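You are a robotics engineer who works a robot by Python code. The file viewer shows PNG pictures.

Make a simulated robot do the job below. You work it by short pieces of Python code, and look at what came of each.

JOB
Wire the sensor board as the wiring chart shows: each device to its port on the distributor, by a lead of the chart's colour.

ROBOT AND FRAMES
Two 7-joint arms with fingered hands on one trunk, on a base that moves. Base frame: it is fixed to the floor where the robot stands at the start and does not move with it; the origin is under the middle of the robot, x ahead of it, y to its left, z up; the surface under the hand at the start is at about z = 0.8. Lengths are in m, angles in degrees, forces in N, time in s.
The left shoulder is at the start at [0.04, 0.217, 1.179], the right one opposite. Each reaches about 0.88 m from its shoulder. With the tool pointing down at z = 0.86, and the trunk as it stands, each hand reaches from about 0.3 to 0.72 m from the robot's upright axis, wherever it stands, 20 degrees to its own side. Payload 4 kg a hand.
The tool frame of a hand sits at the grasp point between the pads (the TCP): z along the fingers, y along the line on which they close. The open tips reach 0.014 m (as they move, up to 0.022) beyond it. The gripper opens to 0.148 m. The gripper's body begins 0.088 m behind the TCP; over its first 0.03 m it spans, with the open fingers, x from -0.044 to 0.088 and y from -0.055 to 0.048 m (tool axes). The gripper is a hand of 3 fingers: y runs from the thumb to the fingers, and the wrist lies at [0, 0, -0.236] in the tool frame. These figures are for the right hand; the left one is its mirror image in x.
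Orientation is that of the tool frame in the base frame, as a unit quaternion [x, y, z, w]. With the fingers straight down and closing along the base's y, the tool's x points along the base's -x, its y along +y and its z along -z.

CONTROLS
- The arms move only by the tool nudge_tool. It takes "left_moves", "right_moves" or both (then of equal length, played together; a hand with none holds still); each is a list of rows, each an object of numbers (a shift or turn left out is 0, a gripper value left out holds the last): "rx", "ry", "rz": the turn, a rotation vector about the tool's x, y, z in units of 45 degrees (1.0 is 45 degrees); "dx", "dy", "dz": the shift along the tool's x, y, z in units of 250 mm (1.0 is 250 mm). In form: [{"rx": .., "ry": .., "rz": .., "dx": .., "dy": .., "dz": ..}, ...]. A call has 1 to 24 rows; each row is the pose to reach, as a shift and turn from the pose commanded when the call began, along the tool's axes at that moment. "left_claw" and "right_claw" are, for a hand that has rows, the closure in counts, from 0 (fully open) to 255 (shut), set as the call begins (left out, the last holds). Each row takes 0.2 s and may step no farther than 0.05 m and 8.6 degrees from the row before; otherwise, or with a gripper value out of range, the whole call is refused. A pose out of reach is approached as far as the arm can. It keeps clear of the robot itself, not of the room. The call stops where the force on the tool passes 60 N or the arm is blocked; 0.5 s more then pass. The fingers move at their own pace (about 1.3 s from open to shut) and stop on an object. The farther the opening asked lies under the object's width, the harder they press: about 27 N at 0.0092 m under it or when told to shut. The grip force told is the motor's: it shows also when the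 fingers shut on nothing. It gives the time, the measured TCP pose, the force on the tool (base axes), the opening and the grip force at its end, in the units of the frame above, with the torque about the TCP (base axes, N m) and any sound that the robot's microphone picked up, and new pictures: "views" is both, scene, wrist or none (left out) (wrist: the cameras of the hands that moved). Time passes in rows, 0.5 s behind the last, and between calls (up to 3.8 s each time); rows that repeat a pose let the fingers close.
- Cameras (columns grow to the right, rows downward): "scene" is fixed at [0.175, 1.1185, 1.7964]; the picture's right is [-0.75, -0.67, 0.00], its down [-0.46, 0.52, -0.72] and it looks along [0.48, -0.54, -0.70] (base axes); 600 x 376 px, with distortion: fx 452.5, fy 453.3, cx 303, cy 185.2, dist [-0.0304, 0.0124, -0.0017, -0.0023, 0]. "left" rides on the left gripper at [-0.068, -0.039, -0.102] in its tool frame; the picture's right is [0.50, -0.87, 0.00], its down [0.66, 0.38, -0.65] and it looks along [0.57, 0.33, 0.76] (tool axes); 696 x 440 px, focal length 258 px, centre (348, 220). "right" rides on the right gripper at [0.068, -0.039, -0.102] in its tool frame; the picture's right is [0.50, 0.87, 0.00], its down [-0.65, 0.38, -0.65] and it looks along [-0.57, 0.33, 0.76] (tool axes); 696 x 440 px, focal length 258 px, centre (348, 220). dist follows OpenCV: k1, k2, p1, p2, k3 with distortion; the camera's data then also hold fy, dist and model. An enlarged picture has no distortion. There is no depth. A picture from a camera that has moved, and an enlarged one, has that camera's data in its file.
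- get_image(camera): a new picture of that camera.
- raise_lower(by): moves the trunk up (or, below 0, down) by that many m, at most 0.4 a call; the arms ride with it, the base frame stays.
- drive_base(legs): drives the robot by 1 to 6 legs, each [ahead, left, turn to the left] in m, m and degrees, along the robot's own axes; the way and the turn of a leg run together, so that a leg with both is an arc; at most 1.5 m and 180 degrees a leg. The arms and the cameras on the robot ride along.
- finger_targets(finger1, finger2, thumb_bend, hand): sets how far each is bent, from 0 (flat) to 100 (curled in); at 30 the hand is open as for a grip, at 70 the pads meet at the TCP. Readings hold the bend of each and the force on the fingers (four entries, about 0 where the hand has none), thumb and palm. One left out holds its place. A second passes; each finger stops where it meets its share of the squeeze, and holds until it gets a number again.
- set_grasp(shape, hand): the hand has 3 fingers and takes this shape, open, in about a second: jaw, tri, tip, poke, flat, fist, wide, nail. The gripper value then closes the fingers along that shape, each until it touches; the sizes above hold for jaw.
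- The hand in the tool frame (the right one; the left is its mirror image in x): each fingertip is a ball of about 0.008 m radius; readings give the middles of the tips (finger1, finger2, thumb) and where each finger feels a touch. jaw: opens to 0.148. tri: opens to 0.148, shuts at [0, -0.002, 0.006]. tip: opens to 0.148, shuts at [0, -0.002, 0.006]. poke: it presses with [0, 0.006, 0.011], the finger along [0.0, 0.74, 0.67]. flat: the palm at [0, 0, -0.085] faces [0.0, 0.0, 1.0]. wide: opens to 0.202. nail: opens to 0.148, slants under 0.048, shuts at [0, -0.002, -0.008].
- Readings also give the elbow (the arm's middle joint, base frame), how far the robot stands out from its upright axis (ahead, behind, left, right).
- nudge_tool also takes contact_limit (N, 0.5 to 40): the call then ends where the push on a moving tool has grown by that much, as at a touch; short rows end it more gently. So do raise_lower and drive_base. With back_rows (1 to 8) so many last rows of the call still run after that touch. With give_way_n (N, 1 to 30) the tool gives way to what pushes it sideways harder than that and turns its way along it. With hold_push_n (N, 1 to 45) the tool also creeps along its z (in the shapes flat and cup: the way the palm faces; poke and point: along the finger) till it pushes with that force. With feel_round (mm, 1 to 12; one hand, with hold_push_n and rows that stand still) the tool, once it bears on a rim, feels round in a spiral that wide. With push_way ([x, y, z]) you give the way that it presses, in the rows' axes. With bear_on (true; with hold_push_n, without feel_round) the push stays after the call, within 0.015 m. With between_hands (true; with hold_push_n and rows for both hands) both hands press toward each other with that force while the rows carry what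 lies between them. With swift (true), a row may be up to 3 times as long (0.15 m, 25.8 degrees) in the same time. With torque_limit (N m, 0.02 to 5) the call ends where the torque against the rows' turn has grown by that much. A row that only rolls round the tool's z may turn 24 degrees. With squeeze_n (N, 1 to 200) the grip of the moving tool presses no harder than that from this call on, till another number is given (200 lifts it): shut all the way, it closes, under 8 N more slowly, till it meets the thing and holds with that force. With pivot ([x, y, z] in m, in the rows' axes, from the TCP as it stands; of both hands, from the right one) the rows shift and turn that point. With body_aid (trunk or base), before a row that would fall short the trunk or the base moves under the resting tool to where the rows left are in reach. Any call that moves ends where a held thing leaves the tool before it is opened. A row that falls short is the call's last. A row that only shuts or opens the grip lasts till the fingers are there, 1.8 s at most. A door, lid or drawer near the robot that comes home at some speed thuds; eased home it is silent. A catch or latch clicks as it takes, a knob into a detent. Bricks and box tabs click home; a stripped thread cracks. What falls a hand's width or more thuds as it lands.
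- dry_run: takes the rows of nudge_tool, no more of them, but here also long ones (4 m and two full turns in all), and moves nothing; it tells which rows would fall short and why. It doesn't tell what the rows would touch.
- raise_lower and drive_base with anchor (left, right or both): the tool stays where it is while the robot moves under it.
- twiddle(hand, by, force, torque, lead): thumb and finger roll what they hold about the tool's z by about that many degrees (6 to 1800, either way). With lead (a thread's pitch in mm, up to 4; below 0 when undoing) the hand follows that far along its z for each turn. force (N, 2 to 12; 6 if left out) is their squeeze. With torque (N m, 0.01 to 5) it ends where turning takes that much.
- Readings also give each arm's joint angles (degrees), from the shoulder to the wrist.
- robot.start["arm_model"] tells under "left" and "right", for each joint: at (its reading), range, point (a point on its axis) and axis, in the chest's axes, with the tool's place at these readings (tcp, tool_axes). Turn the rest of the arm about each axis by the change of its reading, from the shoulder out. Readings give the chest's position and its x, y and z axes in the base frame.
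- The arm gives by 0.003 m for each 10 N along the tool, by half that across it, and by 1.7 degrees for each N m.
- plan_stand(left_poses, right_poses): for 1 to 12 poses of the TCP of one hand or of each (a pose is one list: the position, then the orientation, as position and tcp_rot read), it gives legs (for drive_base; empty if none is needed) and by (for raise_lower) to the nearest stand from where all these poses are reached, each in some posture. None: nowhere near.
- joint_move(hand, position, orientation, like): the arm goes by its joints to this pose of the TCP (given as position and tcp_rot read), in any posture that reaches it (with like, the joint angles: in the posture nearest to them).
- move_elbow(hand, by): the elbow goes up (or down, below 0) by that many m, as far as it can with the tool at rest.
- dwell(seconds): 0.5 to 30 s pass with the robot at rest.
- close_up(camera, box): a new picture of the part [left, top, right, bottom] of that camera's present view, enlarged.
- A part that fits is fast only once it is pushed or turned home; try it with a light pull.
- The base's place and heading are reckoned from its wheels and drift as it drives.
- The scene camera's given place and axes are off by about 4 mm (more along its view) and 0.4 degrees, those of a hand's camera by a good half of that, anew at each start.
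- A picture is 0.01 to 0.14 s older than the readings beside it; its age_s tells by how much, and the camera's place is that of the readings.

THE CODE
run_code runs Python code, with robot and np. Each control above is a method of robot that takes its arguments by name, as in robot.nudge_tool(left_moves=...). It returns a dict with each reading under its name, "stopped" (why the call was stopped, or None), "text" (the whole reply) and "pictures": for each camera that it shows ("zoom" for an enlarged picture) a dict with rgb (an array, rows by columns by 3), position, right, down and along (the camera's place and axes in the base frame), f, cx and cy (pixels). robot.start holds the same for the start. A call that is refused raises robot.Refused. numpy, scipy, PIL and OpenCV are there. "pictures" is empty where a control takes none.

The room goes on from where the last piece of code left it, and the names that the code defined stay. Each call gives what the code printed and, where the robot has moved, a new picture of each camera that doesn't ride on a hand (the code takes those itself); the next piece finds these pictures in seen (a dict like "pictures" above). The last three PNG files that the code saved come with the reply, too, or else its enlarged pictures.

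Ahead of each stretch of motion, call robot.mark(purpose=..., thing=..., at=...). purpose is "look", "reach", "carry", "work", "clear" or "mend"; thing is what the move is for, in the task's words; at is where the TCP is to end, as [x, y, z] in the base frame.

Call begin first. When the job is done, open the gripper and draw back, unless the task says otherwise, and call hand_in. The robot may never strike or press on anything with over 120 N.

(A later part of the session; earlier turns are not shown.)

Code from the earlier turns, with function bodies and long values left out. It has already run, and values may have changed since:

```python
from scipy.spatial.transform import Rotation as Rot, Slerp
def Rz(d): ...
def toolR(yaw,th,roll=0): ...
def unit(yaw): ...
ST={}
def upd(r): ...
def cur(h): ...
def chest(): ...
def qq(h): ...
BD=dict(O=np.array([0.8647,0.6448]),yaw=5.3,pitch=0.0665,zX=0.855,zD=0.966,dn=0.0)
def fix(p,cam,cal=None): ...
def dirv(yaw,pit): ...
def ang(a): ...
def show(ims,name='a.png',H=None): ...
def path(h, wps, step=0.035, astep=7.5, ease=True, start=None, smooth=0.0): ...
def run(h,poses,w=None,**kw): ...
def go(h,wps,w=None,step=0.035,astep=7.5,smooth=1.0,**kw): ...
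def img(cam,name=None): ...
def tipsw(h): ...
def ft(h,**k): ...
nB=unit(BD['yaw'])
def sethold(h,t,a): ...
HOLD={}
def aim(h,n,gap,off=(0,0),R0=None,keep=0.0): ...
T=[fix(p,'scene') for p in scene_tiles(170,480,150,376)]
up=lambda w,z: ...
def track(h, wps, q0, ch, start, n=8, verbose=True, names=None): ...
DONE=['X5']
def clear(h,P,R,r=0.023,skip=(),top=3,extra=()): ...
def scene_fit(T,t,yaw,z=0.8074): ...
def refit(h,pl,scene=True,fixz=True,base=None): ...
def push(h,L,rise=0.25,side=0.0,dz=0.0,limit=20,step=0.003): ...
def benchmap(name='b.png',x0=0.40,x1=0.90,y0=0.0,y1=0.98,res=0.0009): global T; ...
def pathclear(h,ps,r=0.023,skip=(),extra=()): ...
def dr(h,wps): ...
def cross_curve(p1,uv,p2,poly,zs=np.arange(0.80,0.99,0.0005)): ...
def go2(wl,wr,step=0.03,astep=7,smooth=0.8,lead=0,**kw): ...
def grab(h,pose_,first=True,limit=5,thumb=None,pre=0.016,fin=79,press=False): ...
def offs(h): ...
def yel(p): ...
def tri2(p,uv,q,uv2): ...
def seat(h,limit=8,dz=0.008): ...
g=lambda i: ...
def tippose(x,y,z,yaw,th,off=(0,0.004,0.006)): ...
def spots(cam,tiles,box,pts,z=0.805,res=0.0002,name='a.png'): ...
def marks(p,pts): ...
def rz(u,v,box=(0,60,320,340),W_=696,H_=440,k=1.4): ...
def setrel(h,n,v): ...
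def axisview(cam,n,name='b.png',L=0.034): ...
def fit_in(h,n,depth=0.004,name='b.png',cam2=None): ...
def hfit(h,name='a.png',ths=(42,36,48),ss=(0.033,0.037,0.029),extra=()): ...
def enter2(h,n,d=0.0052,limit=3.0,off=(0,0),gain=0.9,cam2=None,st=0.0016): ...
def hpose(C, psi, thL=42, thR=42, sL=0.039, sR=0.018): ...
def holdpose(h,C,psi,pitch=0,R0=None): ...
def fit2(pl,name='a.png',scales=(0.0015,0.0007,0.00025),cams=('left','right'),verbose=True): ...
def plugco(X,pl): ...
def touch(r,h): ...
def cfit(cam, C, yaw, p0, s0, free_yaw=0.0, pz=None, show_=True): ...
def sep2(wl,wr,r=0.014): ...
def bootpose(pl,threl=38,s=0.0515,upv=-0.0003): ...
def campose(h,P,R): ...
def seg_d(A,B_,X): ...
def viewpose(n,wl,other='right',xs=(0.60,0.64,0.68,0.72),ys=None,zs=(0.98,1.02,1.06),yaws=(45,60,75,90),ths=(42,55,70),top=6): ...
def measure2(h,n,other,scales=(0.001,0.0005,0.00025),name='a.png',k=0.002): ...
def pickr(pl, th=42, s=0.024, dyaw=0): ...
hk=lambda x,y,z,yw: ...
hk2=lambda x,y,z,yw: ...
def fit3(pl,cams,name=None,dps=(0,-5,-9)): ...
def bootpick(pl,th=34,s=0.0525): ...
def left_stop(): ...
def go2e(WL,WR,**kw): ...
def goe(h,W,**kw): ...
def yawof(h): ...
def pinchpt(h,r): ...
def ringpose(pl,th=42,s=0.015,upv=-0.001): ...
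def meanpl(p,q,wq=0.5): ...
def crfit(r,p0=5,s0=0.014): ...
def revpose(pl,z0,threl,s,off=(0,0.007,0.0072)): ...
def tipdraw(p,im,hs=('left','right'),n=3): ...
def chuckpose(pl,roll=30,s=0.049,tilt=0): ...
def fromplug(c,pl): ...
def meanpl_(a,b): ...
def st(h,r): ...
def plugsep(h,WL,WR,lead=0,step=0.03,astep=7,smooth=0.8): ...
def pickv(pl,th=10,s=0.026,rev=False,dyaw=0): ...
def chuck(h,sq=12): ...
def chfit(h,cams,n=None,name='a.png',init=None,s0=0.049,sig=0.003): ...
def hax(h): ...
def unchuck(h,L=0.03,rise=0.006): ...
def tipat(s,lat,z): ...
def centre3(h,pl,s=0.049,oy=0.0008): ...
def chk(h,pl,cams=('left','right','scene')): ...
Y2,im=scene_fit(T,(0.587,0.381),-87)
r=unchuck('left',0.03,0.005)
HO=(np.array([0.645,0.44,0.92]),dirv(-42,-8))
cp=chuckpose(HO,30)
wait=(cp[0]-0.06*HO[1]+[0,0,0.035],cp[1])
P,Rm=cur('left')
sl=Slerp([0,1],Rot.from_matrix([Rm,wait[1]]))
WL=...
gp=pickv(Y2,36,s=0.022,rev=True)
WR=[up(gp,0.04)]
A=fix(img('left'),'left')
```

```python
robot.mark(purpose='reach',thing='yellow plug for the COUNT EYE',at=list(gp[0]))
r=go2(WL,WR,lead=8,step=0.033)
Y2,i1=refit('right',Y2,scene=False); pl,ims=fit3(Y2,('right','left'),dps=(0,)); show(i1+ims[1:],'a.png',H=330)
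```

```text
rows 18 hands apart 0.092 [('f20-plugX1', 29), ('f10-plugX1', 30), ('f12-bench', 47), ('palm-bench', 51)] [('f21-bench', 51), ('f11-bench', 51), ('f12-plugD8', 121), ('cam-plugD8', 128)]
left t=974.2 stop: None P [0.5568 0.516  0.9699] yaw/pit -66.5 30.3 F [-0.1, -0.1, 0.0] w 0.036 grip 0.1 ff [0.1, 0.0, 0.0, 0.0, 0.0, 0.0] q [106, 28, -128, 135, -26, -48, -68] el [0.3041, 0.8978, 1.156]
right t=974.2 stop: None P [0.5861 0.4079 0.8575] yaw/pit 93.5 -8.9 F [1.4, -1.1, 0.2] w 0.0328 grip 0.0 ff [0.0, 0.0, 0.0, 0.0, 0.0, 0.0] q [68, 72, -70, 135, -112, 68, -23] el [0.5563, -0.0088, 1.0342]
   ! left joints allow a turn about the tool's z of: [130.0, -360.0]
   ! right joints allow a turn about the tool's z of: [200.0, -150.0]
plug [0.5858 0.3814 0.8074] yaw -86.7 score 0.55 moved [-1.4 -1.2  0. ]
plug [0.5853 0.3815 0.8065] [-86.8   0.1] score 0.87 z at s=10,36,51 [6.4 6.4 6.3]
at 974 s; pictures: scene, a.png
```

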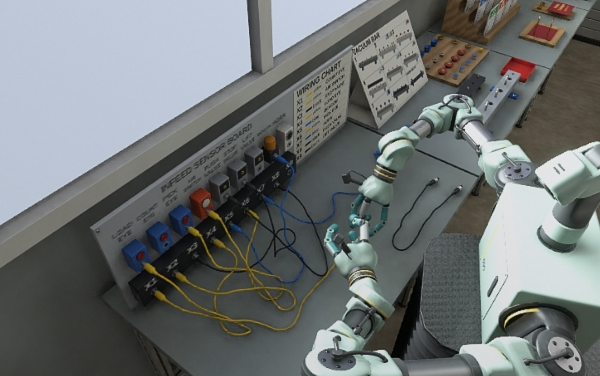

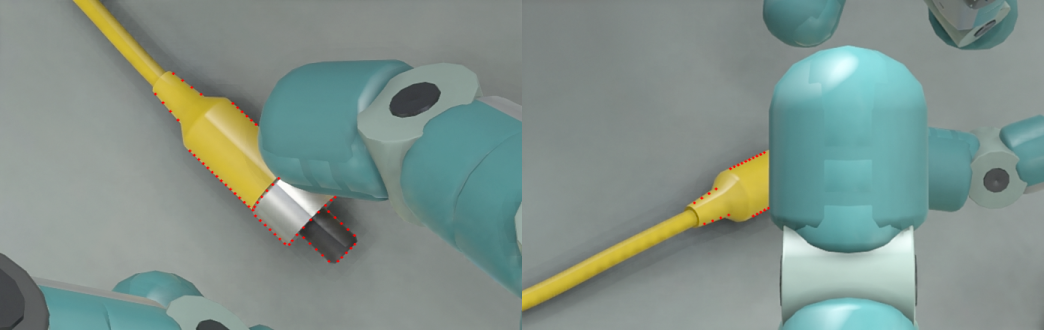

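```python
Y2=(np.array([0.5856,0.3814,0.8074]),unit(-86.7)); gp=pickv(Y2,36,s=0.022,rev=True)
ft('right',finger1=62,finger2=62)
r=go('right',[up(gp,0.008)],step=0.012)
ok=grab('right',gp,first=False,fin=79,limit=4); print(ok)
if ok: seat('right',limit=7)
Yp,i1=refit('right',Y2,scene=False); print([plugco(X,Yp) for X in tipsw('right')[:2]],ST['right_finger forces']); show(i1,'a.png',H=330)
```

```text
right t=975.0 P [0.586  0.4079 0.8574] F [0.5, 0.3, 0.9] ff [0.0, 0.0, 0.0, 0.0, 0.1, 0.0] grip 0.1 tips [[0.0203, 0.0114, 0.0065], [-0.0195, 0.012, 0.0058], [0.0, 0.0269, -0.033]] [62.0, 62.0, 98.0] z [0.8455 0.8456 0.8682] []
right t=976.4 stop: None P [0.5842 0.4072 0.8265] yaw/pit 93.1 -9.1 F [-0.2, -0.2, -0.7] w 0.0314 grip 0.0 ff [0.0, 0.0, 0.0, 0.1, 0.0, 0.1] q [65, 72, -74, 135, -116, 63, -21] el [0.5514, -0.0102, 1.0269]
   ! right joints allow a turn about the tool's z of: [200.0, -150.0]
right t=977.9 stop: stopped in row 4 (right hand): the force on the tool changed by as much as was asked; the commanded pose now lies on the row's line, as far along as the tool got P [0.5844 0.4068 0.8213] yaw/pit 93.0 -9.1 F [-0.3, 2.0, 5.4] w 0.0312 grip 3.2 ff [2.6, 3.5, 0.1, 0.1, 0.0, 0.0] q [64, 72, -75, 135, -117, 62, -21] el [0.5554, -0.0121, 1.0238]
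   ! right_touch: [[0.016, 0.0165, 0.0163], [-0.0162, 0.015, 0.015], -]
   ! right joints allow a turn about the tool's z of: [200.0, -150.0]
   ! stopped in row 4 (right hand): the force on the tool changed by as much as was asked; the commanded pose now lies on the row's line, as far along as the tool got
   err [0.2 0.5 3.3] [[0.0191, 0.0117, 0.006], [-0.0203, 0.0123, 0.0066], [0.0, 0.0269, -0.033]] [0.8097 0.8086 0.8323]
right t=979.2 P [0.5845 0.4063 0.8206] F [-1.1, -0.8, 2.3] ff [3.1, 4.2, 0.0, 0.0, 0.1, 0.0] grip 3.7 tips [[0.0139, 0.0056, 0.0089], [-0.0137, 0.0047, 0.0108], [0.0, 0.0269, -0.033]] [65.0, 65.0, 98.0] z [0.8102 0.809  0.8316] ['right_touch: [[0.0078, 0.0049, 0.0095], [-0.0078, 0.0048, 0.0128], -]']
right t=980.3 P [0.585  0.4059 0.819 ] F [-0.7, -1.0, -0.8] ff [5.5, 5.2, 0.0, 0.0, 0.1, 0.1] grip 4.9 tips [[0.013, 0.0038, 0.0087], [-0.0137, 0.0039, 0.0088], [0.0, 0.0269, -0.033]] [66.0, 65.0, 96.0] z [0.8098 0.8095 0.83  ] ['right_touch: [[0.0065, 0.0035, 0.0085], [-0.0079, 0.0034, 0.009], -]']
True
plug [0.5794 0.379  0.8074] yaw -90.4 score 0.37 moved [-6.2 -2.4  0. ]
[[29.7, 18.3, 2.4], [28.1, -8.3, 2.1]] [5.5, 5.2, 0.0, 0.0, 0.1, 0.1]
at 980 s; pictures: scene, a.png
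```

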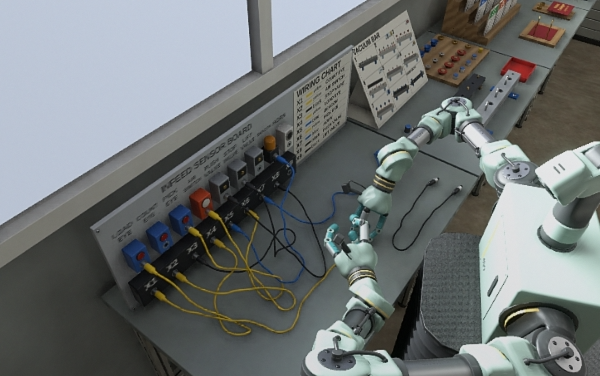

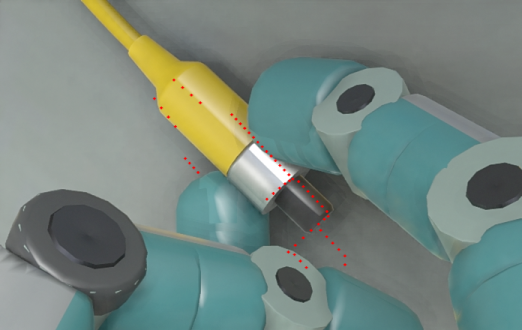

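```python
r=ft('right',finger1=81,finger2=81)
seat('right',limit=7)
pl,im,_=cfit('right',pinchpt('right',r) if tipsw('right')[:2,2].mean()>0.82 else tipsw('right')[:2].mean(0)-[0,0,0.001],-87,0,0.020); show([im],'a.png',H=330); print(ST['right_finger forces'],tipsw('right')[:2])
```

```text
right t=981.1 P [0.5851 0.4059 0.8191] F [0.0, 0.3, -0.6] ff [6.7, 6.4, 0.0, 0.0, 0.0, 0.0] grip 6.7 tips [[0.0117, 0.0023, 0.0073], [-0.0147, 0.0034, 0.0081], [-0.0006, 0.0264, -0.0331]] [68.0, 66.0, 100.0] z [0.8119 0.8105 0.8305] ['right_touch: [[0.006, 0.003, 0.0085], [-0.0088, 0.0035, 0.0089], -]']
right t=982.0 stop: None P [0.585  0.4059 0.8147] yaw/pit 92.8 -9.1 F [-0.1, -1.0, 3.6] w 0.0334 grip 9.0 ff [7.6, 9.8, 0.0, 0.0, 0.0, 0.0] q [64, 72, -75, 134, -117, 62, -22] el [0.5564, -0.0106, 1.0229]
   ! right_touch: [[0.0074, 0.0018, 0.007], [-0.0088, 0.003, 0.0094], -]
   ! right joints allow a turn about the tool's z of: [200.0, -150.0]
    [[0.0117, 0.0023, 0.0073], [-0.0142, 0.0021, 0.0079]] [0.8075 0.807 ]
right plug [0.5846 0.3897 0.8057] [-87.9  -1. ] score 0.46 C at [18.8, -0.2, 0.2]
[7.6, 9.8, 0.0, 0.0, 0.0, 0.0] [[0.5966 0.4089 0.8075]
 [0.5707 0.4081 0.807 ]]
at 982 s; pictures: scene, a.png
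```

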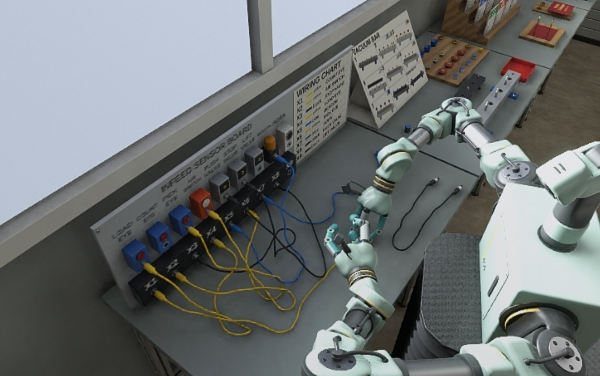

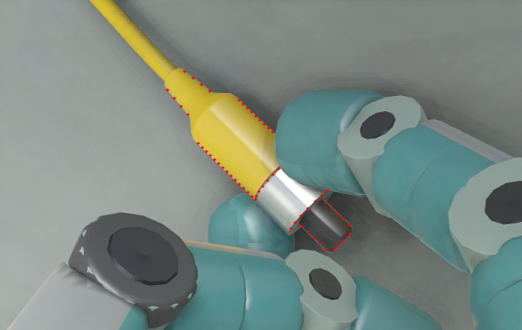

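```python
sethold('right',pl[0]+[0,0,0.001],dirv(-87.5,0))
wh=holdpose('right',HO[0],-42,-8); P,Rm=cur('right')
W=[(P+[0.006,0.002,0.035],Rm),wh]; print(wh[0],min(sep2(cur('left'),w,0.026) for w in path('right',W,0.025,7,smooth=1)),pathclear('right',path('right',W,0.03,7.5,smooth=1)))
if dr('right',W):
    robot.mark(purpose='carry',thing='yellow plug to the left hand',at=list(wh[0]))
    r=go('right',W,step=0.022,astep=7); st('right',r)
    P,Rm=cur('right'); pl=chk('left',(P+Rm@HOLD['right'][0],Rm@HOLD['right'][1]))
    A=fix(img('left'),'left'); B=fix(img('right'),'right'); show([g(A['rgb']),g(B['rgb'])],'b.png')
```

```text
[0.6347 0.4508 0.9302] 0.08073475173354487 [('f21-bench', 24), ('f11-bench', 24), ('wrist2-dev9', 80), ('palm-plugD8', 88)]
every row is in reach
right t=984.5 stop: None P [0.6338 0.451  0.9289] yaw/pit 138.5 -0.8 F [0.0, 0.5, -1.0] w 0.0333 grip 6.8 ff [6.9, 6.5, 0.0, 0.1, 0.0, 0.0] q [82, 53, -74, 95, -84, 100, -100] el [0.6223, 0.0997, 1.0537]
   ! right_touch: [[0.0058, 0.0043, 0.008], [-0.0087, 0.0029, 0.009], -]
   ! right joints allow a turn about the tool's z of: [270.0, -70.0]
right ff [6.9, 6.5, 0.0, 0.1, 0.0, 0.0] grip 6.8 F [0.0, 0.5, -1.0] tips [[0.0112, 0.003, 0.0068], [-0.0142, 0.0021, 0.0079], [-0.0006, 0.0264, -0.0331]] [67.0, 66.0, 100.0] ['right_touch: [[0.0058, 0.0043, 0.008], [-0.0087, 0.0029, 0.009], -]'] None
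plug [0.6422 0.4404 0.9115] [-44.4  -9.4] score 1.27 centre [115.7, -5.5, 39.1]
at 985 s; pictures: scene, a.png, b.png
```

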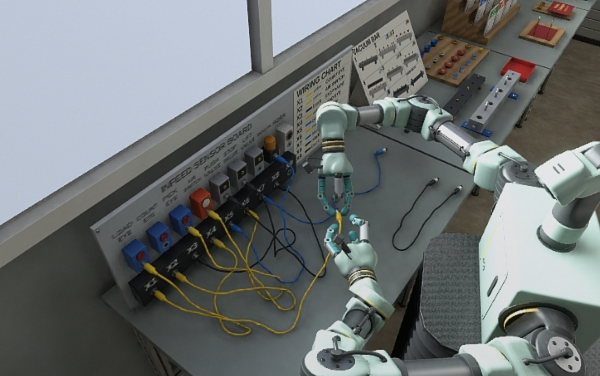

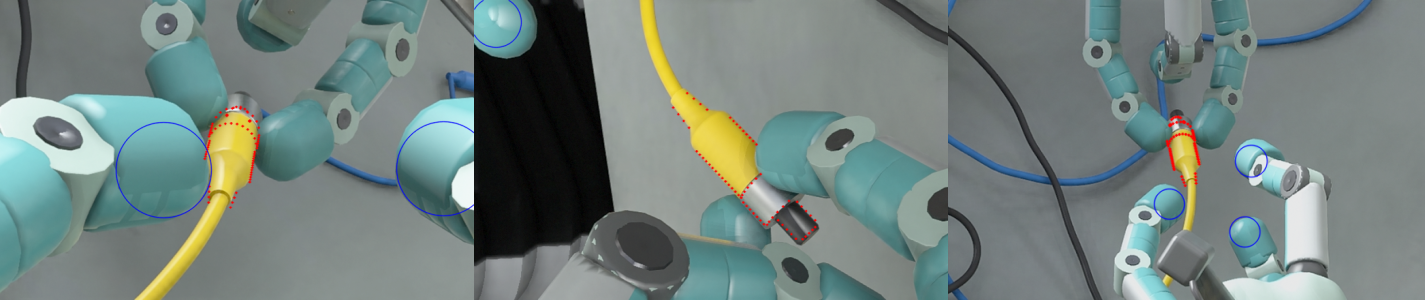

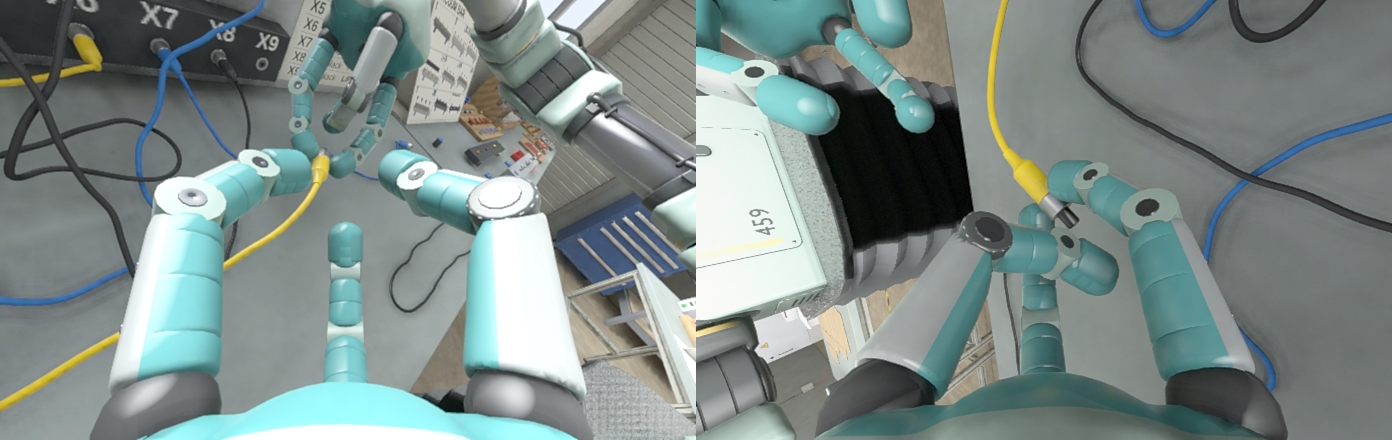

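```python
n_,e1=tri2(A,(326,150),B,(1073-696,222)); b_,e2=tri2(A,(318,182),B,(1008-696,152)); print(n_,b_,e1,e2)
P,Rm=cur('right'); pl=(P+Rm@HOLD['right'][0],Rm@HOLD['right'][1]); print(pl,plugco(b_,pl))
polyB=[(312,152),(301,132),(295,110),(295,85),(299,50),(303,25),(308,0)]
for uv in [(312,195),(298,216),(275,235),(250,250),(226,265)]:
    d,X=cross_curve(A,uv,B,polyB); c=plugco(X,pl); print(uv,round(d,1),c,'az %.0f'%np.degrees(np.arctan2(c[1],-c[2])))
```

```text
[0.6436 0.4413 0.9177] [0.6052 0.4791 0.924 ] 0.0029515902616225947 0.0024520515213437358
(array([0.6441, 0.4403, 0.9187]), array([ 0.7372, -0.6599, -0.1454])) [55.0, 3.0, -2.7]
(312, 195) 0.2 [64.2, 2.8, -9.1] az 17
(298, 216) 0.3 [84.2, 8.1, -16.6] az 26
(275, 235) 0.6 [100.5, 18.4, -25.5] az 36
(250, 250) 0.1 [112.6, 29.6, -33.4] az 42
(226, 265) 0.3 [123.0, 39.1, -41.0] az 44
at 985 s; pictures: none, as the robot has not moved
```

```python
pl=(np.array([0.6438,0.4405,0.918]),dirv(-44,-7)); cp=chuckpose(pl,32,s=0.050); print(sep2(cp,cur('right'),0.026))
robot.mark(purpose='reach',thing='boot of the yellow plug for the COUNT EYE',at=list(cp[0]))
r=go('left',[(cp[0]-0.025*pl[1]+[0,0,0.004],cp[1]),cp],step=0.016,astep=5); print(ST['right_finger forces'])
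pl2=chk('left',pl,cams=('left','right'))
```

```text
0.022325478564751797
left t=986.2 stop: None P [0.6037 0.4804 0.9247] yaw/pit -69.7 30.5 F [0.4, -0.6, 0.3] w 0.036 grip 0.2 ff [0.0, 0.0, 0.1, 0.0, 0.0, 0.0] q [97, 19, -126, 123, -32, -46, -68] el [0.3526, 0.8629, 1.1082]
   ! right_touch: [[0.0065, 0.0027, 0.0081], [-0.009, 0.003, 0.0096], -]
   ! left joints allow a turn about the tool's z of: [130.0, -360.0]
[6.8, 6.4, 0.0, 0.1, 0.1, 0.0]
plug [0.6417 0.438  0.9132] [-46.   -3.8] score 0.72 centre [51.1, 2.5, 7.3]
at 986 s; pictures: scene, a.png
```

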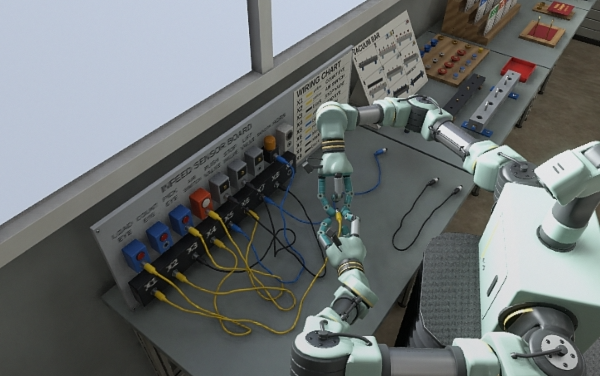

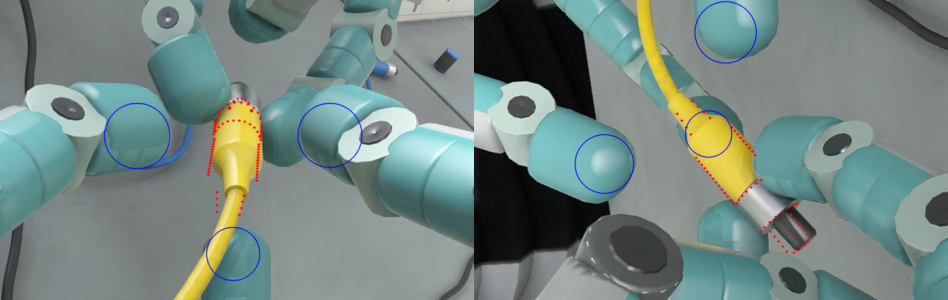

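```python
plA=chk('left',pl,cams=('left','scene'))
r0=upd(robot.nudge_tool.__self__.get_image(camera='right')) if False else None
P,Rm=cur('right'); C=P+Rm@np.array([-0.0013,0.003,0.0088])
plB,im,_=cfit('right',C,-44,-7,0.019); print('centre',plugco(tipsw('left').mean(0),plB))
plC,im2,_=cfit('left',C,-44,-7,0.019); print('centre',plugco(tipsw('left').mean(0),plC))
show([im2,im],'b.png',H=330)
```

```text
plug [0.6418 0.4396 0.9134] [-46.2 -11.6] score 0.94 centre [50.6, 1.2, 0.3]
right plug [0.6459 0.4406 0.9169] [-44.   -6.3] score 0.39 C at [19.8, -2.3, 1.3]
centre [52.1, -0.6, 1.2]
left plug [0.6395 0.4438 0.917 ] [-45.9 -11. ] score 0.43 C at [13.1, -0.5, 0.9]
centre [45.4, 0.1, -1.9]
at 986 s; pictures: a.png, b.png
```

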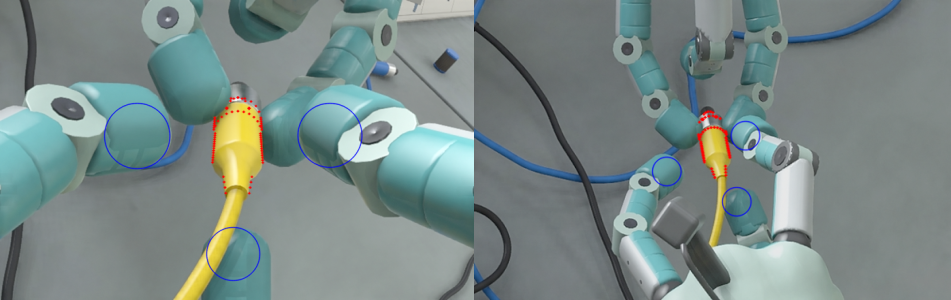

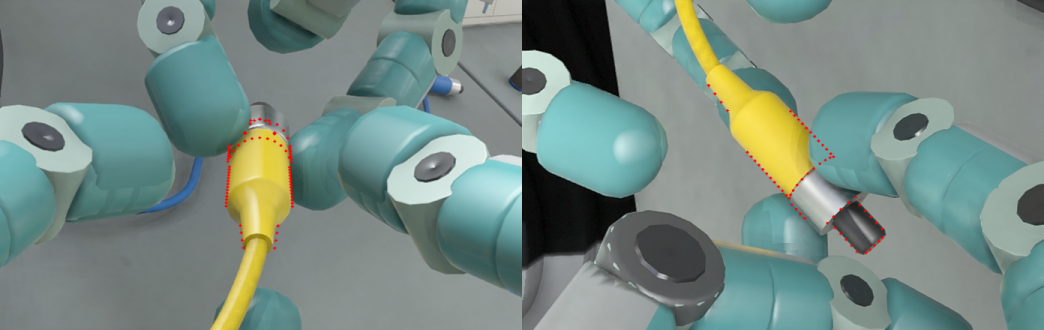

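```python
P,Rm=cur('left'); d=0.0022*Rm[:,2]-0.0005*unit(-44+90)+[0,0,-0.001]
run('left',[(P+d,Rm)])
ok=chuck('left'); print(ok,ST['right_finger forces'])
if ok:
    r=ft('right',finger1=61,finger2=61); st('left',r)
    pl=chfit('left',('left','scene'))
```

```text
left t=986.9 stop: None P [0.6057 0.4788 0.9242] yaw/pit -69.7 30.5 F [-0.4, -0.3, 0.3] w 0.036 grip 0.1 ff [0.0, 0.0, 0.0, 0.0, 0.0, 0.0] q [97, 19, -125, 122, -32, -47, -68] el [0.3552, 0.8594, 1.1046]
   ! right_touch: [[0.0051, 0.0029, 0.0073], [-0.0092, 0.003, 0.0097], -]
   ! left joints allow a turn about the tool's z of: [130.0, -360.0]
left ff [6.3, 9.3, 0.0, 0.0, 8.8, 0.0] grip 8.5 F [-1.3, 0.5, -0.1] tips [[-0.0082, 0.0047, 0.0065], [0.0098, 0.0058, 0.0055], [0.0006, -0.0072, 0.0068]] [69.0, 69.0, 70.0] ['left_touch: [[-0.0027, 0.0026, 0.0067], [0.0048, 0.0037, 0.0077], [0.0011, -0.0017, 0.0086]]', 'right_touch: [[0.0065, 0.0038, 0.0082], [-0.0084, 0.0045, 0.0086], -]'] None
True [7.5, 6.1, 0.0, 0.0, 0.1, 0.1]
right t=989.9 P [0.6341 0.4518 0.9295] F [0.1, 0.7, 0.2] ff [0.1, 0.1, 0.1, 0.0, 0.0, 0.0] grip 0.1 tips [[0.0209, 0.012, 0.0062], [-0.0224, 0.0119, 0.0059], [0.0, 0.0272, -0.0327]] [61.0, 61.0, 97.0] z [0.9169 0.9168 0.9339] ['left_touch: [[-0.0034, 0.0051, 0.0077], [0.0042, 0.0037, 0.0077], [0.0012, -0.0025, 0.0066]]']
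left ff [6.5, 8.6, 0.0, 0.0, 8.3, 0.0] grip 8.5 F [0.7, 0.0, 0.4] tips [[-0.0082, 0.0047, 0.0065], [0.0098, 0.0058, 0.0055], [0.0006, -0.0072, 0.0068]] [69.0, 69.0, 70.0] ['left_touch: [[-0.0034, 0.0051, 0.0077], [0.0042, 0.0037, 0.0077], [0.0012, -0.0025, 0.0066]]'] None

plug [0.6446 0.4384 0.9166] [-45.4  -4.3] scores [0.7 0.7 0.7 0.7] C at [50.3, 0.9, 1.9] tilt in tool [-0.2 -3.2]
at 990 s; pictures: scene, a.png
```

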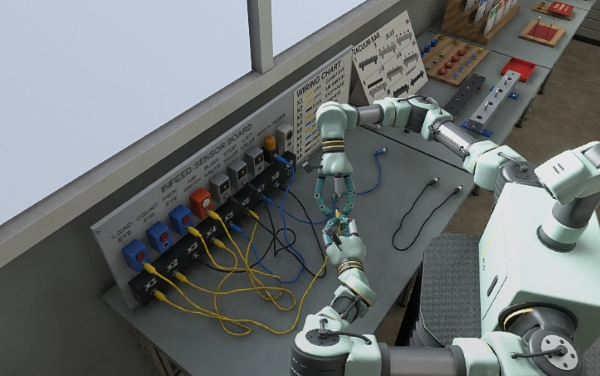

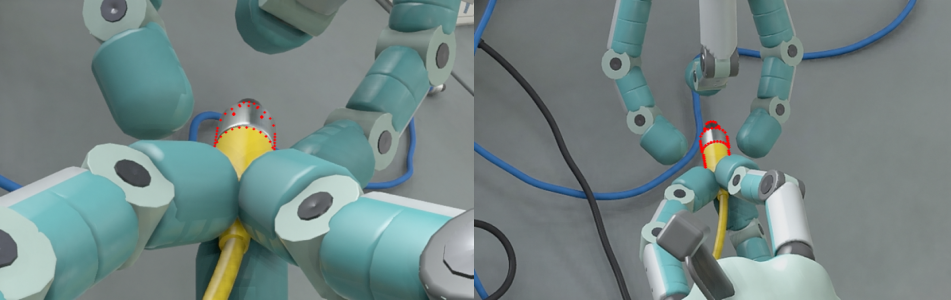

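```python
benchmap('b.png',0.38,0.80,-0.08,0.42,0.0006)
M1,i3=scene_fit(T,(0.539,0.031),-102); M2,i4=scene_fit(T,(0.4675,0.012),-95)
R0=toolR(BD['yaw'],90)@Rz(-5)
wl=aim('left','D2',0.012,R0=R0); print(wl[0],ang(wl[1][:,2]),clear('left',*aim('left','D2',-0.01,R0=R0),r=0.01))
wl0=(wl[0]-0.05*nB+[0,-0.003,0.008],wl[1]); P,Rm=cur('left'); sl=Slerp([0,1],Rot.from_matrix([Rm,wl[1]]))
WL=[(P-0.015*pl[1]+[0,0,0.015],Rm),(np.array([0.635,0.68,1.0]),sl(0.6).as_matrix()),wl0,wl]
gp=pickv(M2,36,s=0.022,rev=True); P,Rm=cur('right')
WR=[(P+0.03*pl[1]+[0,0,0.012],Rm),(np.array([0.56,0.20,0.92]),toolR(110,38)),up(gp,0.04)]
print(plugsep('left',WL,WR,-1)); track('left',WL,qq('left'),chest(),cur('left')); track('right',WR+[gp],qq('right'),chest(),cur('right')); dr('left',WL); dr('right',WR+[gp]); go2(WL,WR,lead=-1,test=True)
```

```text
[0.5401 0.0307 0.8074] -101.9 0.5
[0.4675 0.0121 0.8074] -95.1 0.49
[0.7681 0.8307 0.9725] (np.float64(4.3972232199663175), np.float64(-3.135264499162687)) ['th0-dev2 27', 'f10-dev2 28', 'f20-dev2 28']
[8, 23, 66, 124, 185, 241, 298, 358, 420, 481, 542, 601, 660, 720, 772, 816, 837]
   0 [99, 22, -126, 125, -32, -45, -67] err 0.000 margin 19 el [0.34 0.87 1.12]
   1 [99, 41, -118, 126, -15, -54, -56] err 0.000 margin 17 el [0.24 0.94 1.11]
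   2 [94, 39, -113, 104, -6, -51, -45] err 0.000 margin 20 el [0.26 0.94 1.09]
   3 [92, 33, -112, 90, -10, -44, -43] err 0.000 margin 34 el [0.29 0.91 1.08]
   0 [84, 54, -75, 90, -85, 106, -106] err 0.000 margin 50 el [0.63 0.09 1.06]
   1 [75, 104, -73, 124, -77, 87, -93] err 0.000 margin 20 el [ 0.4  -0.12  1.1 ]
   2 [57, 136, -95, 122, -55, 62, -119] err 0.000 margin 11 el [ 0.23 -0.11  1.21]
   3 [27, 129, -96, 121, -16, 43, -152] err 0.000 margin 12 el [ 0.34 -0.09  1.26]
every row is in reach
every row is in reach
rows 17 hands apart 0.035 [('f10-plugD1', 32), ('f20-plugD3', 35), ('f22-bench', 74), ('th0-plugD3', 83)] [('f11-bench', 51), ('f21-bench', 52), ('wrist2-dev9', 74), ('palm-plugD8', 83)]
at 990 s; pictures: scene, b.png
```

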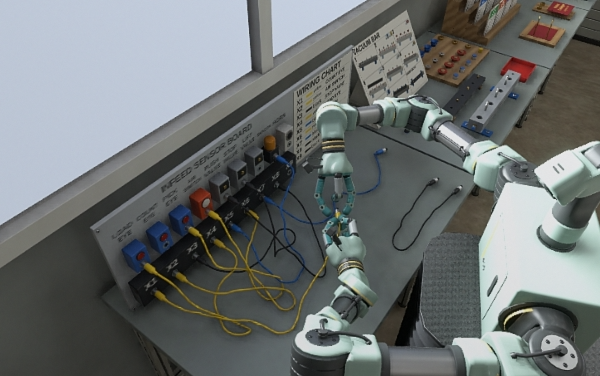

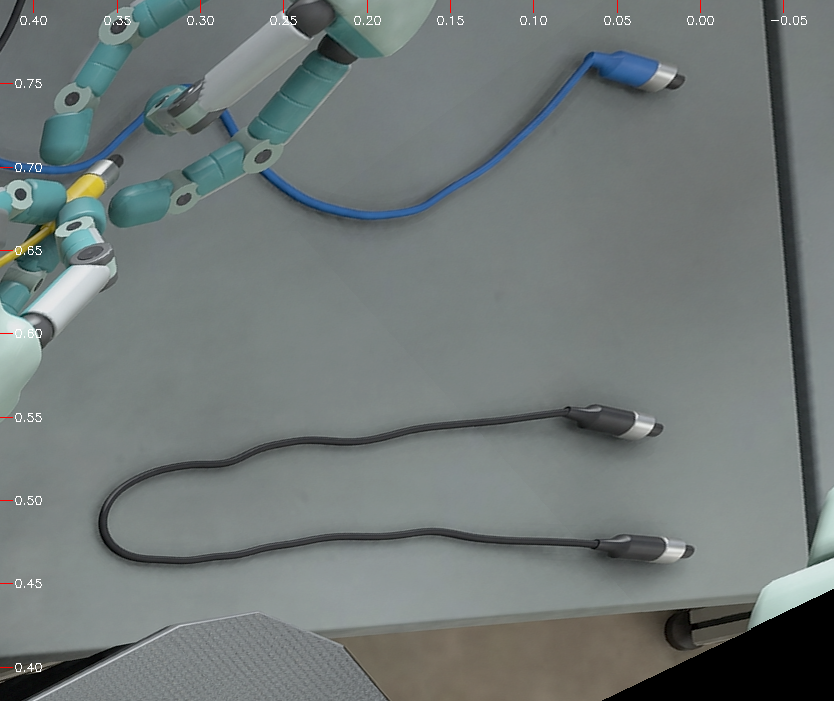

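```python
gp=pickv(M2,33,s=0.022,rev=True); WR=[WR[0],(np.array([0.56,0.20,0.92]),toolR(110,35)),up(gp,0.04)]
robot.mark(purpose='carry',thing='yellow plug to the COUNT EYE',at=list(wl[0]))
r=go2(WL,WR,lead=-1); st('left',r)
pl=chfit('left',('left','scene'),n='D2',init=hax('left'),s0=0.050)
```

```text
rows 17 hands apart 0.035 [('f10-plugD1', 32), ('f20-plugD3', 35), ('f22-bench', 74), ('th0-plugD3', 83)] [('f11-bench', 53), ('f21-bench', 53), ('wrist2-dev9', 74), ('palm-plugD8', 83)]
left t=993.9 stop: None P [0.7682 0.8295 0.9723] yaw/pit 9.1 41.6 F [0.8, -0.5, 0.3] w 0.0008 grip 8.0 ff [7.2, 9.0, 0.1, 0.0, 8.5, 0.0] q [94, 32, -114, 91, -9, -44, -42] el [0.2891, 0.9143, 1.0848]
right t=993.9 stop: None P [0.4709 0.0374 0.8607] yaw/pit 85.0 -12.1 F [0.8, -0.2, 0.9] w 0.0321 grip 0.1 ff [0.1, 0.1, 0.0, 0.0, 0.1, 0.0] q [80, 138, -93, 124, -80, 83, -106] el [0.1857, -0.1209, 1.1212]
   ! left_touch: [[-0.0038, 0.0042, 0.009], [0.003, 0.0033, 0.0083], [0.0012, -0.002, 0.0076]]
   ! left joints allow a turn about the tool's z of: [170.0, -340.0]
   ! right joints allow a turn about the tool's z of: [360.0, -60.0]
left ff [7.2, 9.0, 0.1, 0.0, 8.5, 0.0] grip 8.0 F [0.8, -0.5, 0.3] tips [[-0.0083, 0.0046, 0.0057], [0.0098, 0.0058, 0.0055], [0.0006, -0.0072, 0.0068]] [69.0, 69.0, 70.0] ['left_touch: [[-0.0038, 0.0042, 0.009], [0.003, 0.0033, 0.0083], [0.0012, -0.002, 0.0076]]'] None
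left shift [ 0.2 -0.   0.7] scene shift [ 0.   0.1 -0. ] 
plug [0.8232 0.8333 0.9708] [5.6 0.6] scores [0.81 0.81 0.81 0.81] C at [49.1, 0.6, 0.7] tilt in tool [-1.  -3.9]
   rel [-13.5   0.7   0.6   0.7   0.6]
at 994 s; pictures: scene, a.png
```

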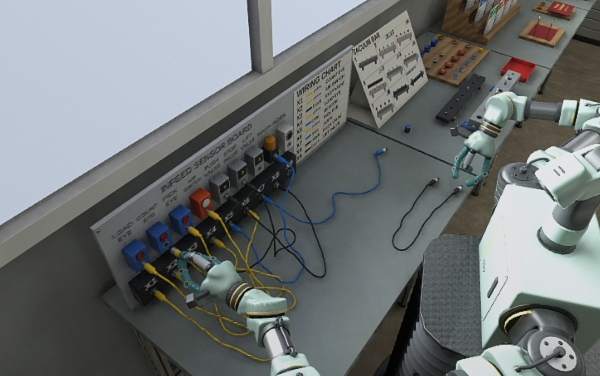

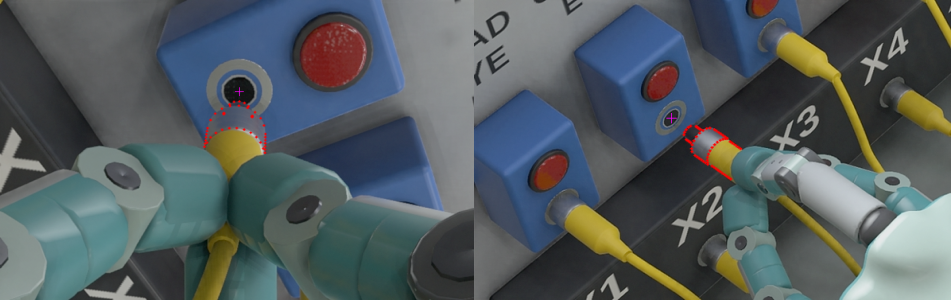

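```python
robot.mark(purpose='work',thing='yellow plug into the COUNT EYE',at=list(aim('left','D2',-0.010)[0]))
r=enter2('left','D2',d=0.0045,limit=3.5,st=0.0022); st('left',r)
t,a=fit_in('left','D2')
```

```text
left t=996.1 stop: stopped in row 5 (left hand): the force on the tool changed by as much as was asked; the commanded pose now lies on the row's line, as far along as the tool got P [0.784  0.8295 0.9719] yaw/pit 9.2 41.8 F [-0.9, 0.4, -0.9] w 0.0013 grip 12.0 ff [10.6, 12.6, 0.0, 0.1, 12.7, 0.1] q [94, 30, -113, 87, -10, -42, -42] el [0.3019, 0.9045, 1.0841]
   ! left_touch: [[-0.0036, 0.0048, 0.0098], [0.0041, 0.0037, 0.0081], [0.0012, -0.0015, 0.0072]]
   ! left joints allow a turn about the tool's z of: [170.0, -340.0]
   ! stopped in row 5 (left hand): the force on the tool changed by as much as was asked; the commanded pose now lies on the row's line, as far along as the tool got
   rel [ 2.3 -0.5  0.4  0.9  0.8] F [-0.9  0.5 -0.9] [[-0.0074, 0.0063, 0.0056], [0.0098, 0.0058, 0.0055]]
left ff [10.6, 12.6, 0.0, 0.1, 12.7, 0.1] grip 12.0 F [-0.9, 0.4, -0.9] tips [[-0.0074, 0.0063, 0.0056], [0.0098, 0.0058, 0.0055], [-0.0005, -0.0062, 0.006]] [69.0, 69.0, 70.0] ['left_touch: [[-0.0036, 0.0048, 0.0098], [0.0041, 0.0037, 0.0081], [0.0012, -0.0015, 0.0072]]'] stopped in row 5 (left hand): the force on the tool changed by as much as was asked; the commanded pose now lies on the row's line, as far along as the tool got
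D2 nose [1.9 1.5 3.1] yaw,pitch [2.5 6.2] boot [-47.8  -0.6  -2.3] score 0.73
at 996 s; pictures: scene, a.png, b.png
```

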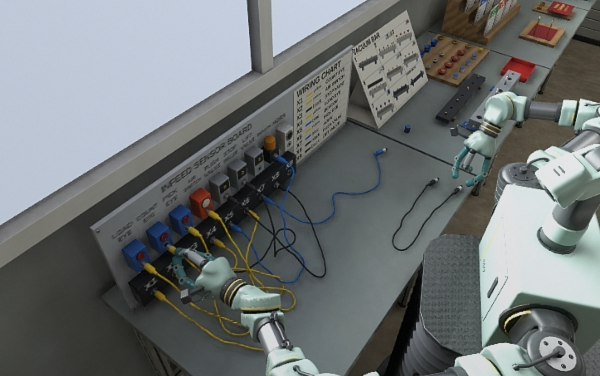

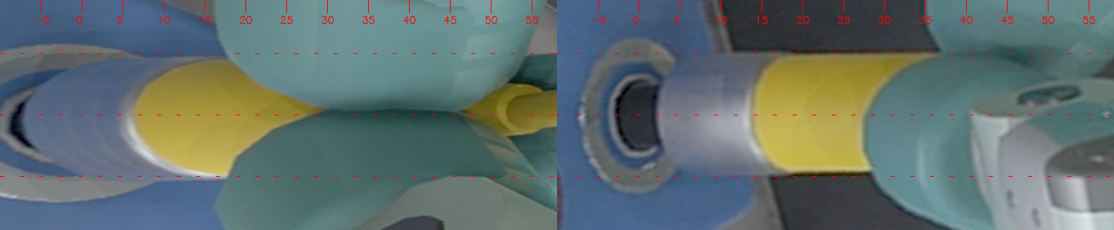

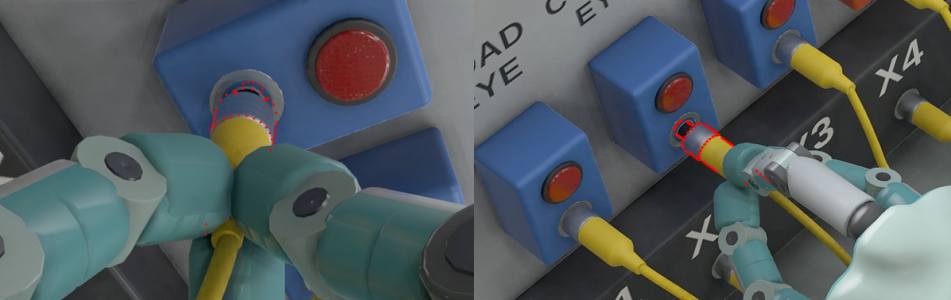

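```python
r=push('left',0.020,rise=0.0,side=0.0004,dz=-0.0003,limit=18); st('left',r)
show([axisview('left','D2',None),axisview('scene','D2',None)],'a.png',H=230)
```

```text
left t=997.9 stop: stopped in row 6 (left hand): the force on the tool changed by as much as was asked; the commanded pose now lies on the row's line, as far along as the tool got P [0.7925 0.8312 0.9708] yaw/pit 9.2 41.7 F [-4.9, -0.2, 1.0] w 0.0013 grip 13.0 ff [10.4, 14.1, 0.0, 0.0, 14.6, 0.1] q [93, 29, -112, 84, -11, -40, -42] el [0.3106, 0.9022, 1.0835]
   ! left_touch: [[-0.0045, 0.0057, 0.0106], [0.0054, 0.0042, 0.0093], [-0.0004, -0.0018, 0.0085]]
   ! left joints allow a turn about the tool's z of: [170.0, -340.0]
   ! heard: snap
   ! stopped in row 6 (left hand): the force on the tool changed by as much as was asked; the commanded pose now lies on the row's line, as far along as the tool got
   F(n,t,z) [-4.9  0.2  1. ] [[-0.0089, 0.005, 0.0057], [0.0081, 0.0064, 0.0058]]
left ff [10.4, 14.1, 0.0, 0.0, 14.6, 0.1] grip 13.0 F [-4.9, -0.2, 1.0] tips [[-0.0089, 0.005, 0.0057], [0.0081, 0.0064, 0.0058], [-0.0001, -0.0059, 0.0052]] [69.0, 69.0, 70.0] ['left_touch: [[-0.0045, 0.0057, 0.0106], [0.0054, 0.0042, 0.0093], [-0.0004, -0.0018, 0.0085]]'] stopped in row 6 (left hand): the force on the tool changed by as much as was asked; the commanded pose now lies on the row's line, as far along as the tool got
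at 998 s; pictures: scene, a.png
```

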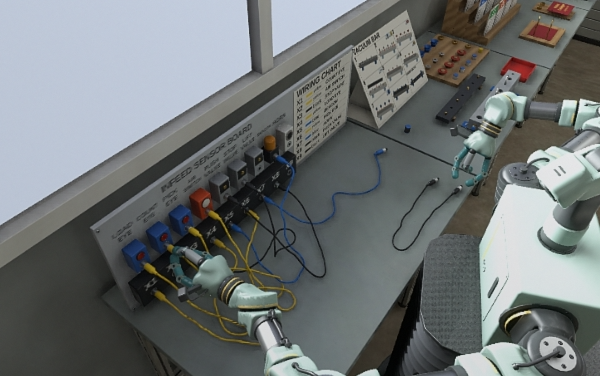

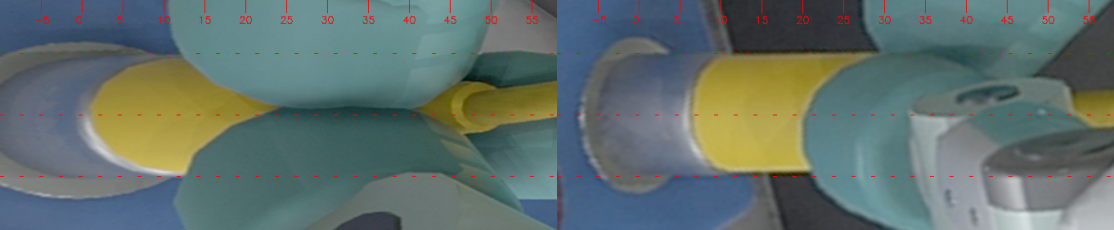

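```python
DONE.append('D2')
robot.mark(purpose='clear',thing='yellow plug in the COUNT EYE',at=list(cur('left')[0]-0.03*nB))
r=unchuck('left',0.03,0.010)
Mb,i1=refit('right',M2,scene=False); Ma,i2=refit('right',M1,scene=False)
A=fix(img('left'),'left'); show(i1+i2,'a.png',H=330); show([g(A['rgb']),axisview('scene','D2',None)],'b.png',H=300)
```

```text
left ff [0.1, 0.0, 0.1, 0.1, 0.1, 0.0] grip 0.0 F [-0.2, -0.3, 0.2] tips [[-0.0226, 0.0144, 0.0058], [0.0239, 0.0135, 0.0062], [0.0005, -0.0272, 0.0064]] [60.0, 60.0, 59.0] [] None
plug [0.4685 0.0114 0.8074] yaw -94.8 score 0.42 moved [ 1.  -0.7  0. ]
plug [0.5409 0.0305 0.8074] yaw -98.0 score 0.44 moved [ 0.8 -0.1  0. ]
at 1000 s; pictures: scene, a.png, b.png
```

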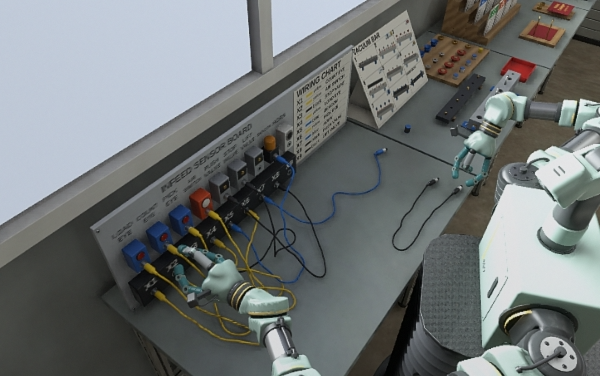

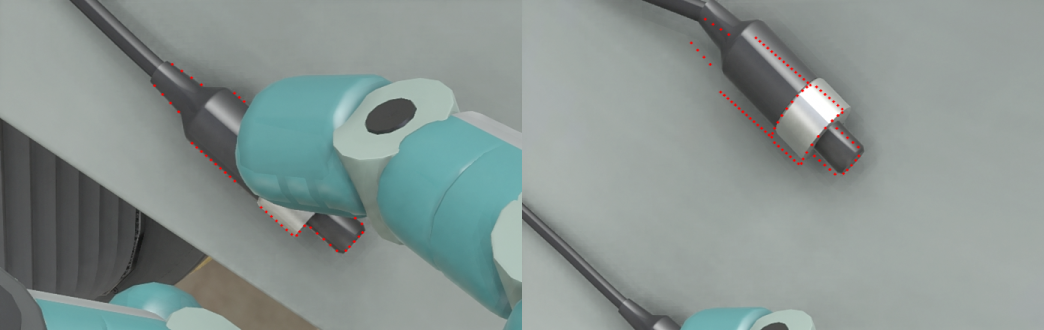

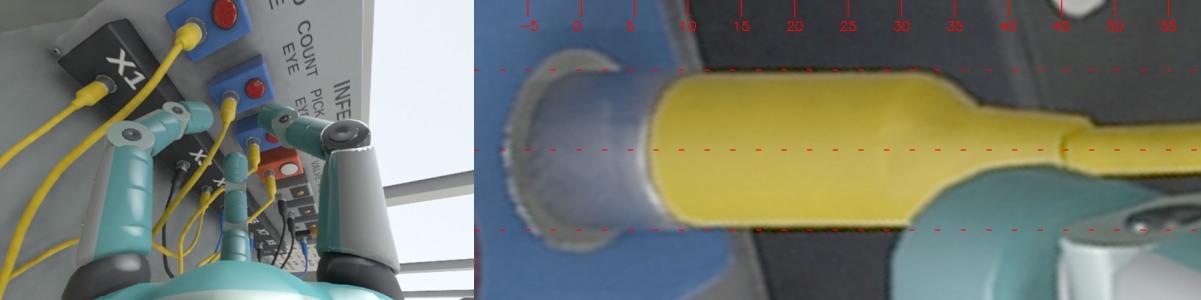

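```python
M2=Mb; gp=pickv(M2,33,s=0.023,rev=True)
robot.mark(purpose='reach',thing='black plug for X9',at=list(gp[0]))
r=go('right',[up(gp,0.009)],step=0.012); print([plugco(X,M2) for X in tipsw('right')[:2]])
ok=grab('right',gp,first=False,fin=81,limit=4); print(ok)
if ok: seat('right',limit=7)
pl,im,_=cfit('right',tipsw('right')[:2].mean(0)-[0,0,0.0005],-95,0,0.020); show([im],'a.png',H=330); print(ST['right_finger forces'],tipsw('right')[:2])
```

```text
right t=1001.3 stop: None P [0.4708 0.036  0.8255] yaw/pit 85.0 -12.1 F [0.2, -0.9, -0.1] w 0.0321 grip 0.0 ff [0.0, 0.0, 0.0, 0.0, 0.1, 0.1] q [82, 137, -100, 123, -81, 78, -106] el [0.194, -0.1236, 1.1038]
   ! right joints allow a turn about the tool's z of: [360.0, -60.0]
[[17.9, 21.1, 6.4], [16.9, -21.6, 5.6]]
right t=1002.7 stop: stopped in row 4 (right hand): the force on the tool changed by as much as was asked; the commanded pose now lies on the row's line, as far along as the tool got P [0.4717 0.0379 0.822 ] yaw/pit 85.0 -12.1 F [0.4, 0.8, 2.4] w 0.0306 grip 1.3 ff [1.6, 1.2, 0.0, 0.0, 0.0, 0.0] q [82, 136, -101, 123, -81, 77, -106] el [0.1949, -0.1255, 1.1052]
   ! right_touch: [[0.0179, 0.0181, 0.0142], [-0.0177, 0.0165, 0.0146], -]
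   ! right joints allow a turn about the tool's z of: [360.0, -60.0]
   ! stopped in row 4 (right hand): the force on the tool changed by as much as was asked; the commanded pose now lies on the row's line, as far along as the tool got
   err [0.9 0.1 4.2] [[0.0218, 0.0138, 0.0046], [-0.0216, 0.0127, 0.0059], [0.0, 0.0272, -0.0327]] [0.8106 0.8102 0.8347]
right t=1003.5 stop: None P [0.4709 0.0386 0.8209] yaw/pit 85.8 -12.1 F [0.1, 0.9, 3.9] w 0.0303 grip 2.5 ff [3.0, 1.2, 0.0, 0.0, 0.0, 0.0] q [82, 136, -101, 123, -81, 77, -106] el [0.1959, -0.1261, 1.1044]
   ! right_touch: [[0.0167, 0.0151, 0.0146], [-0.0167, 0.0143, 0.0143], -]
   ! right joints allow a turn about the tool's z of: [360.0, -60.0]
right t=1004.8 P [0.4718 0.0365 0.8206] F [1.0, -0.6, 4.3] ff [6.3, 2.8, 0.0, 0.1, 0.0, 0.0] grip 4.2 tips [[0.0121, 0.0091, 0.0061], [-0.0159, 0.009, 0.0068], [0.0, 0.0272, -0.0327]] [66.0, 64.0, 98.0] z [0.8105 0.81   0.8333] ['right_touch: [[0.0074, 0.0126, 0.0115], [-0.0102, 0.0098, 0.0094], -]']
right t=1005.8 P [0.4703 0.0382 0.8186] F [-0.7, -0.4, 0.7] ff [8.8, 8.7, 0.0, 0.1, 0.1, 0.0] grip 9.2 tips [[0.0107, 0.0043, 0.0054], [-0.0143, 0.0046, 0.0056], [0.0, 0.0272, -0.0327]] [68.0, 67.0, 100.0] z [0.8117 0.8114 0.8313] ['right_touch: [[0.0054, 0.0053, 0.0051], [-0.0084, 0.0042, 0.0059], -]']
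True
right t=1006.8 stop: None P [0.4702 0.0381 0.8157] yaw/pit 85.6 -12.1 F [-0.6, -0.6, 5.8] w 0.0304 grip 11.6 ff [11.5, 11.7, 0.0, 0.1, 0.1, 0.0] q [82, 136, -102, 122, -82, 77, -106] el [0.1958, -0.1276, 1.1032]
   ! right_touch: [[0.0062, 0.0049, 0.0063], [-0.0091, 0.0033, 0.0075], -]
   ! right joints allow a turn about the tool's z of: [360.0, -60.0]
    [[0.0107, 0.0038, 0.0048], [-0.0136, 0.0041, 0.0052]] [0.8096 0.8091]
right plug [0.4674 0.0172 0.8082] [-95.1   0.4] score 0.41 C at [20.4, -0.6, 0.8]
[11.5, 11.7, 0.0, 0.1, 0.1, 0.0] [[0.4808 0.0367 0.8096]
 [0.4566 0.0385 0.8091]]
at 1007 s; pictures: scene, a.png
```

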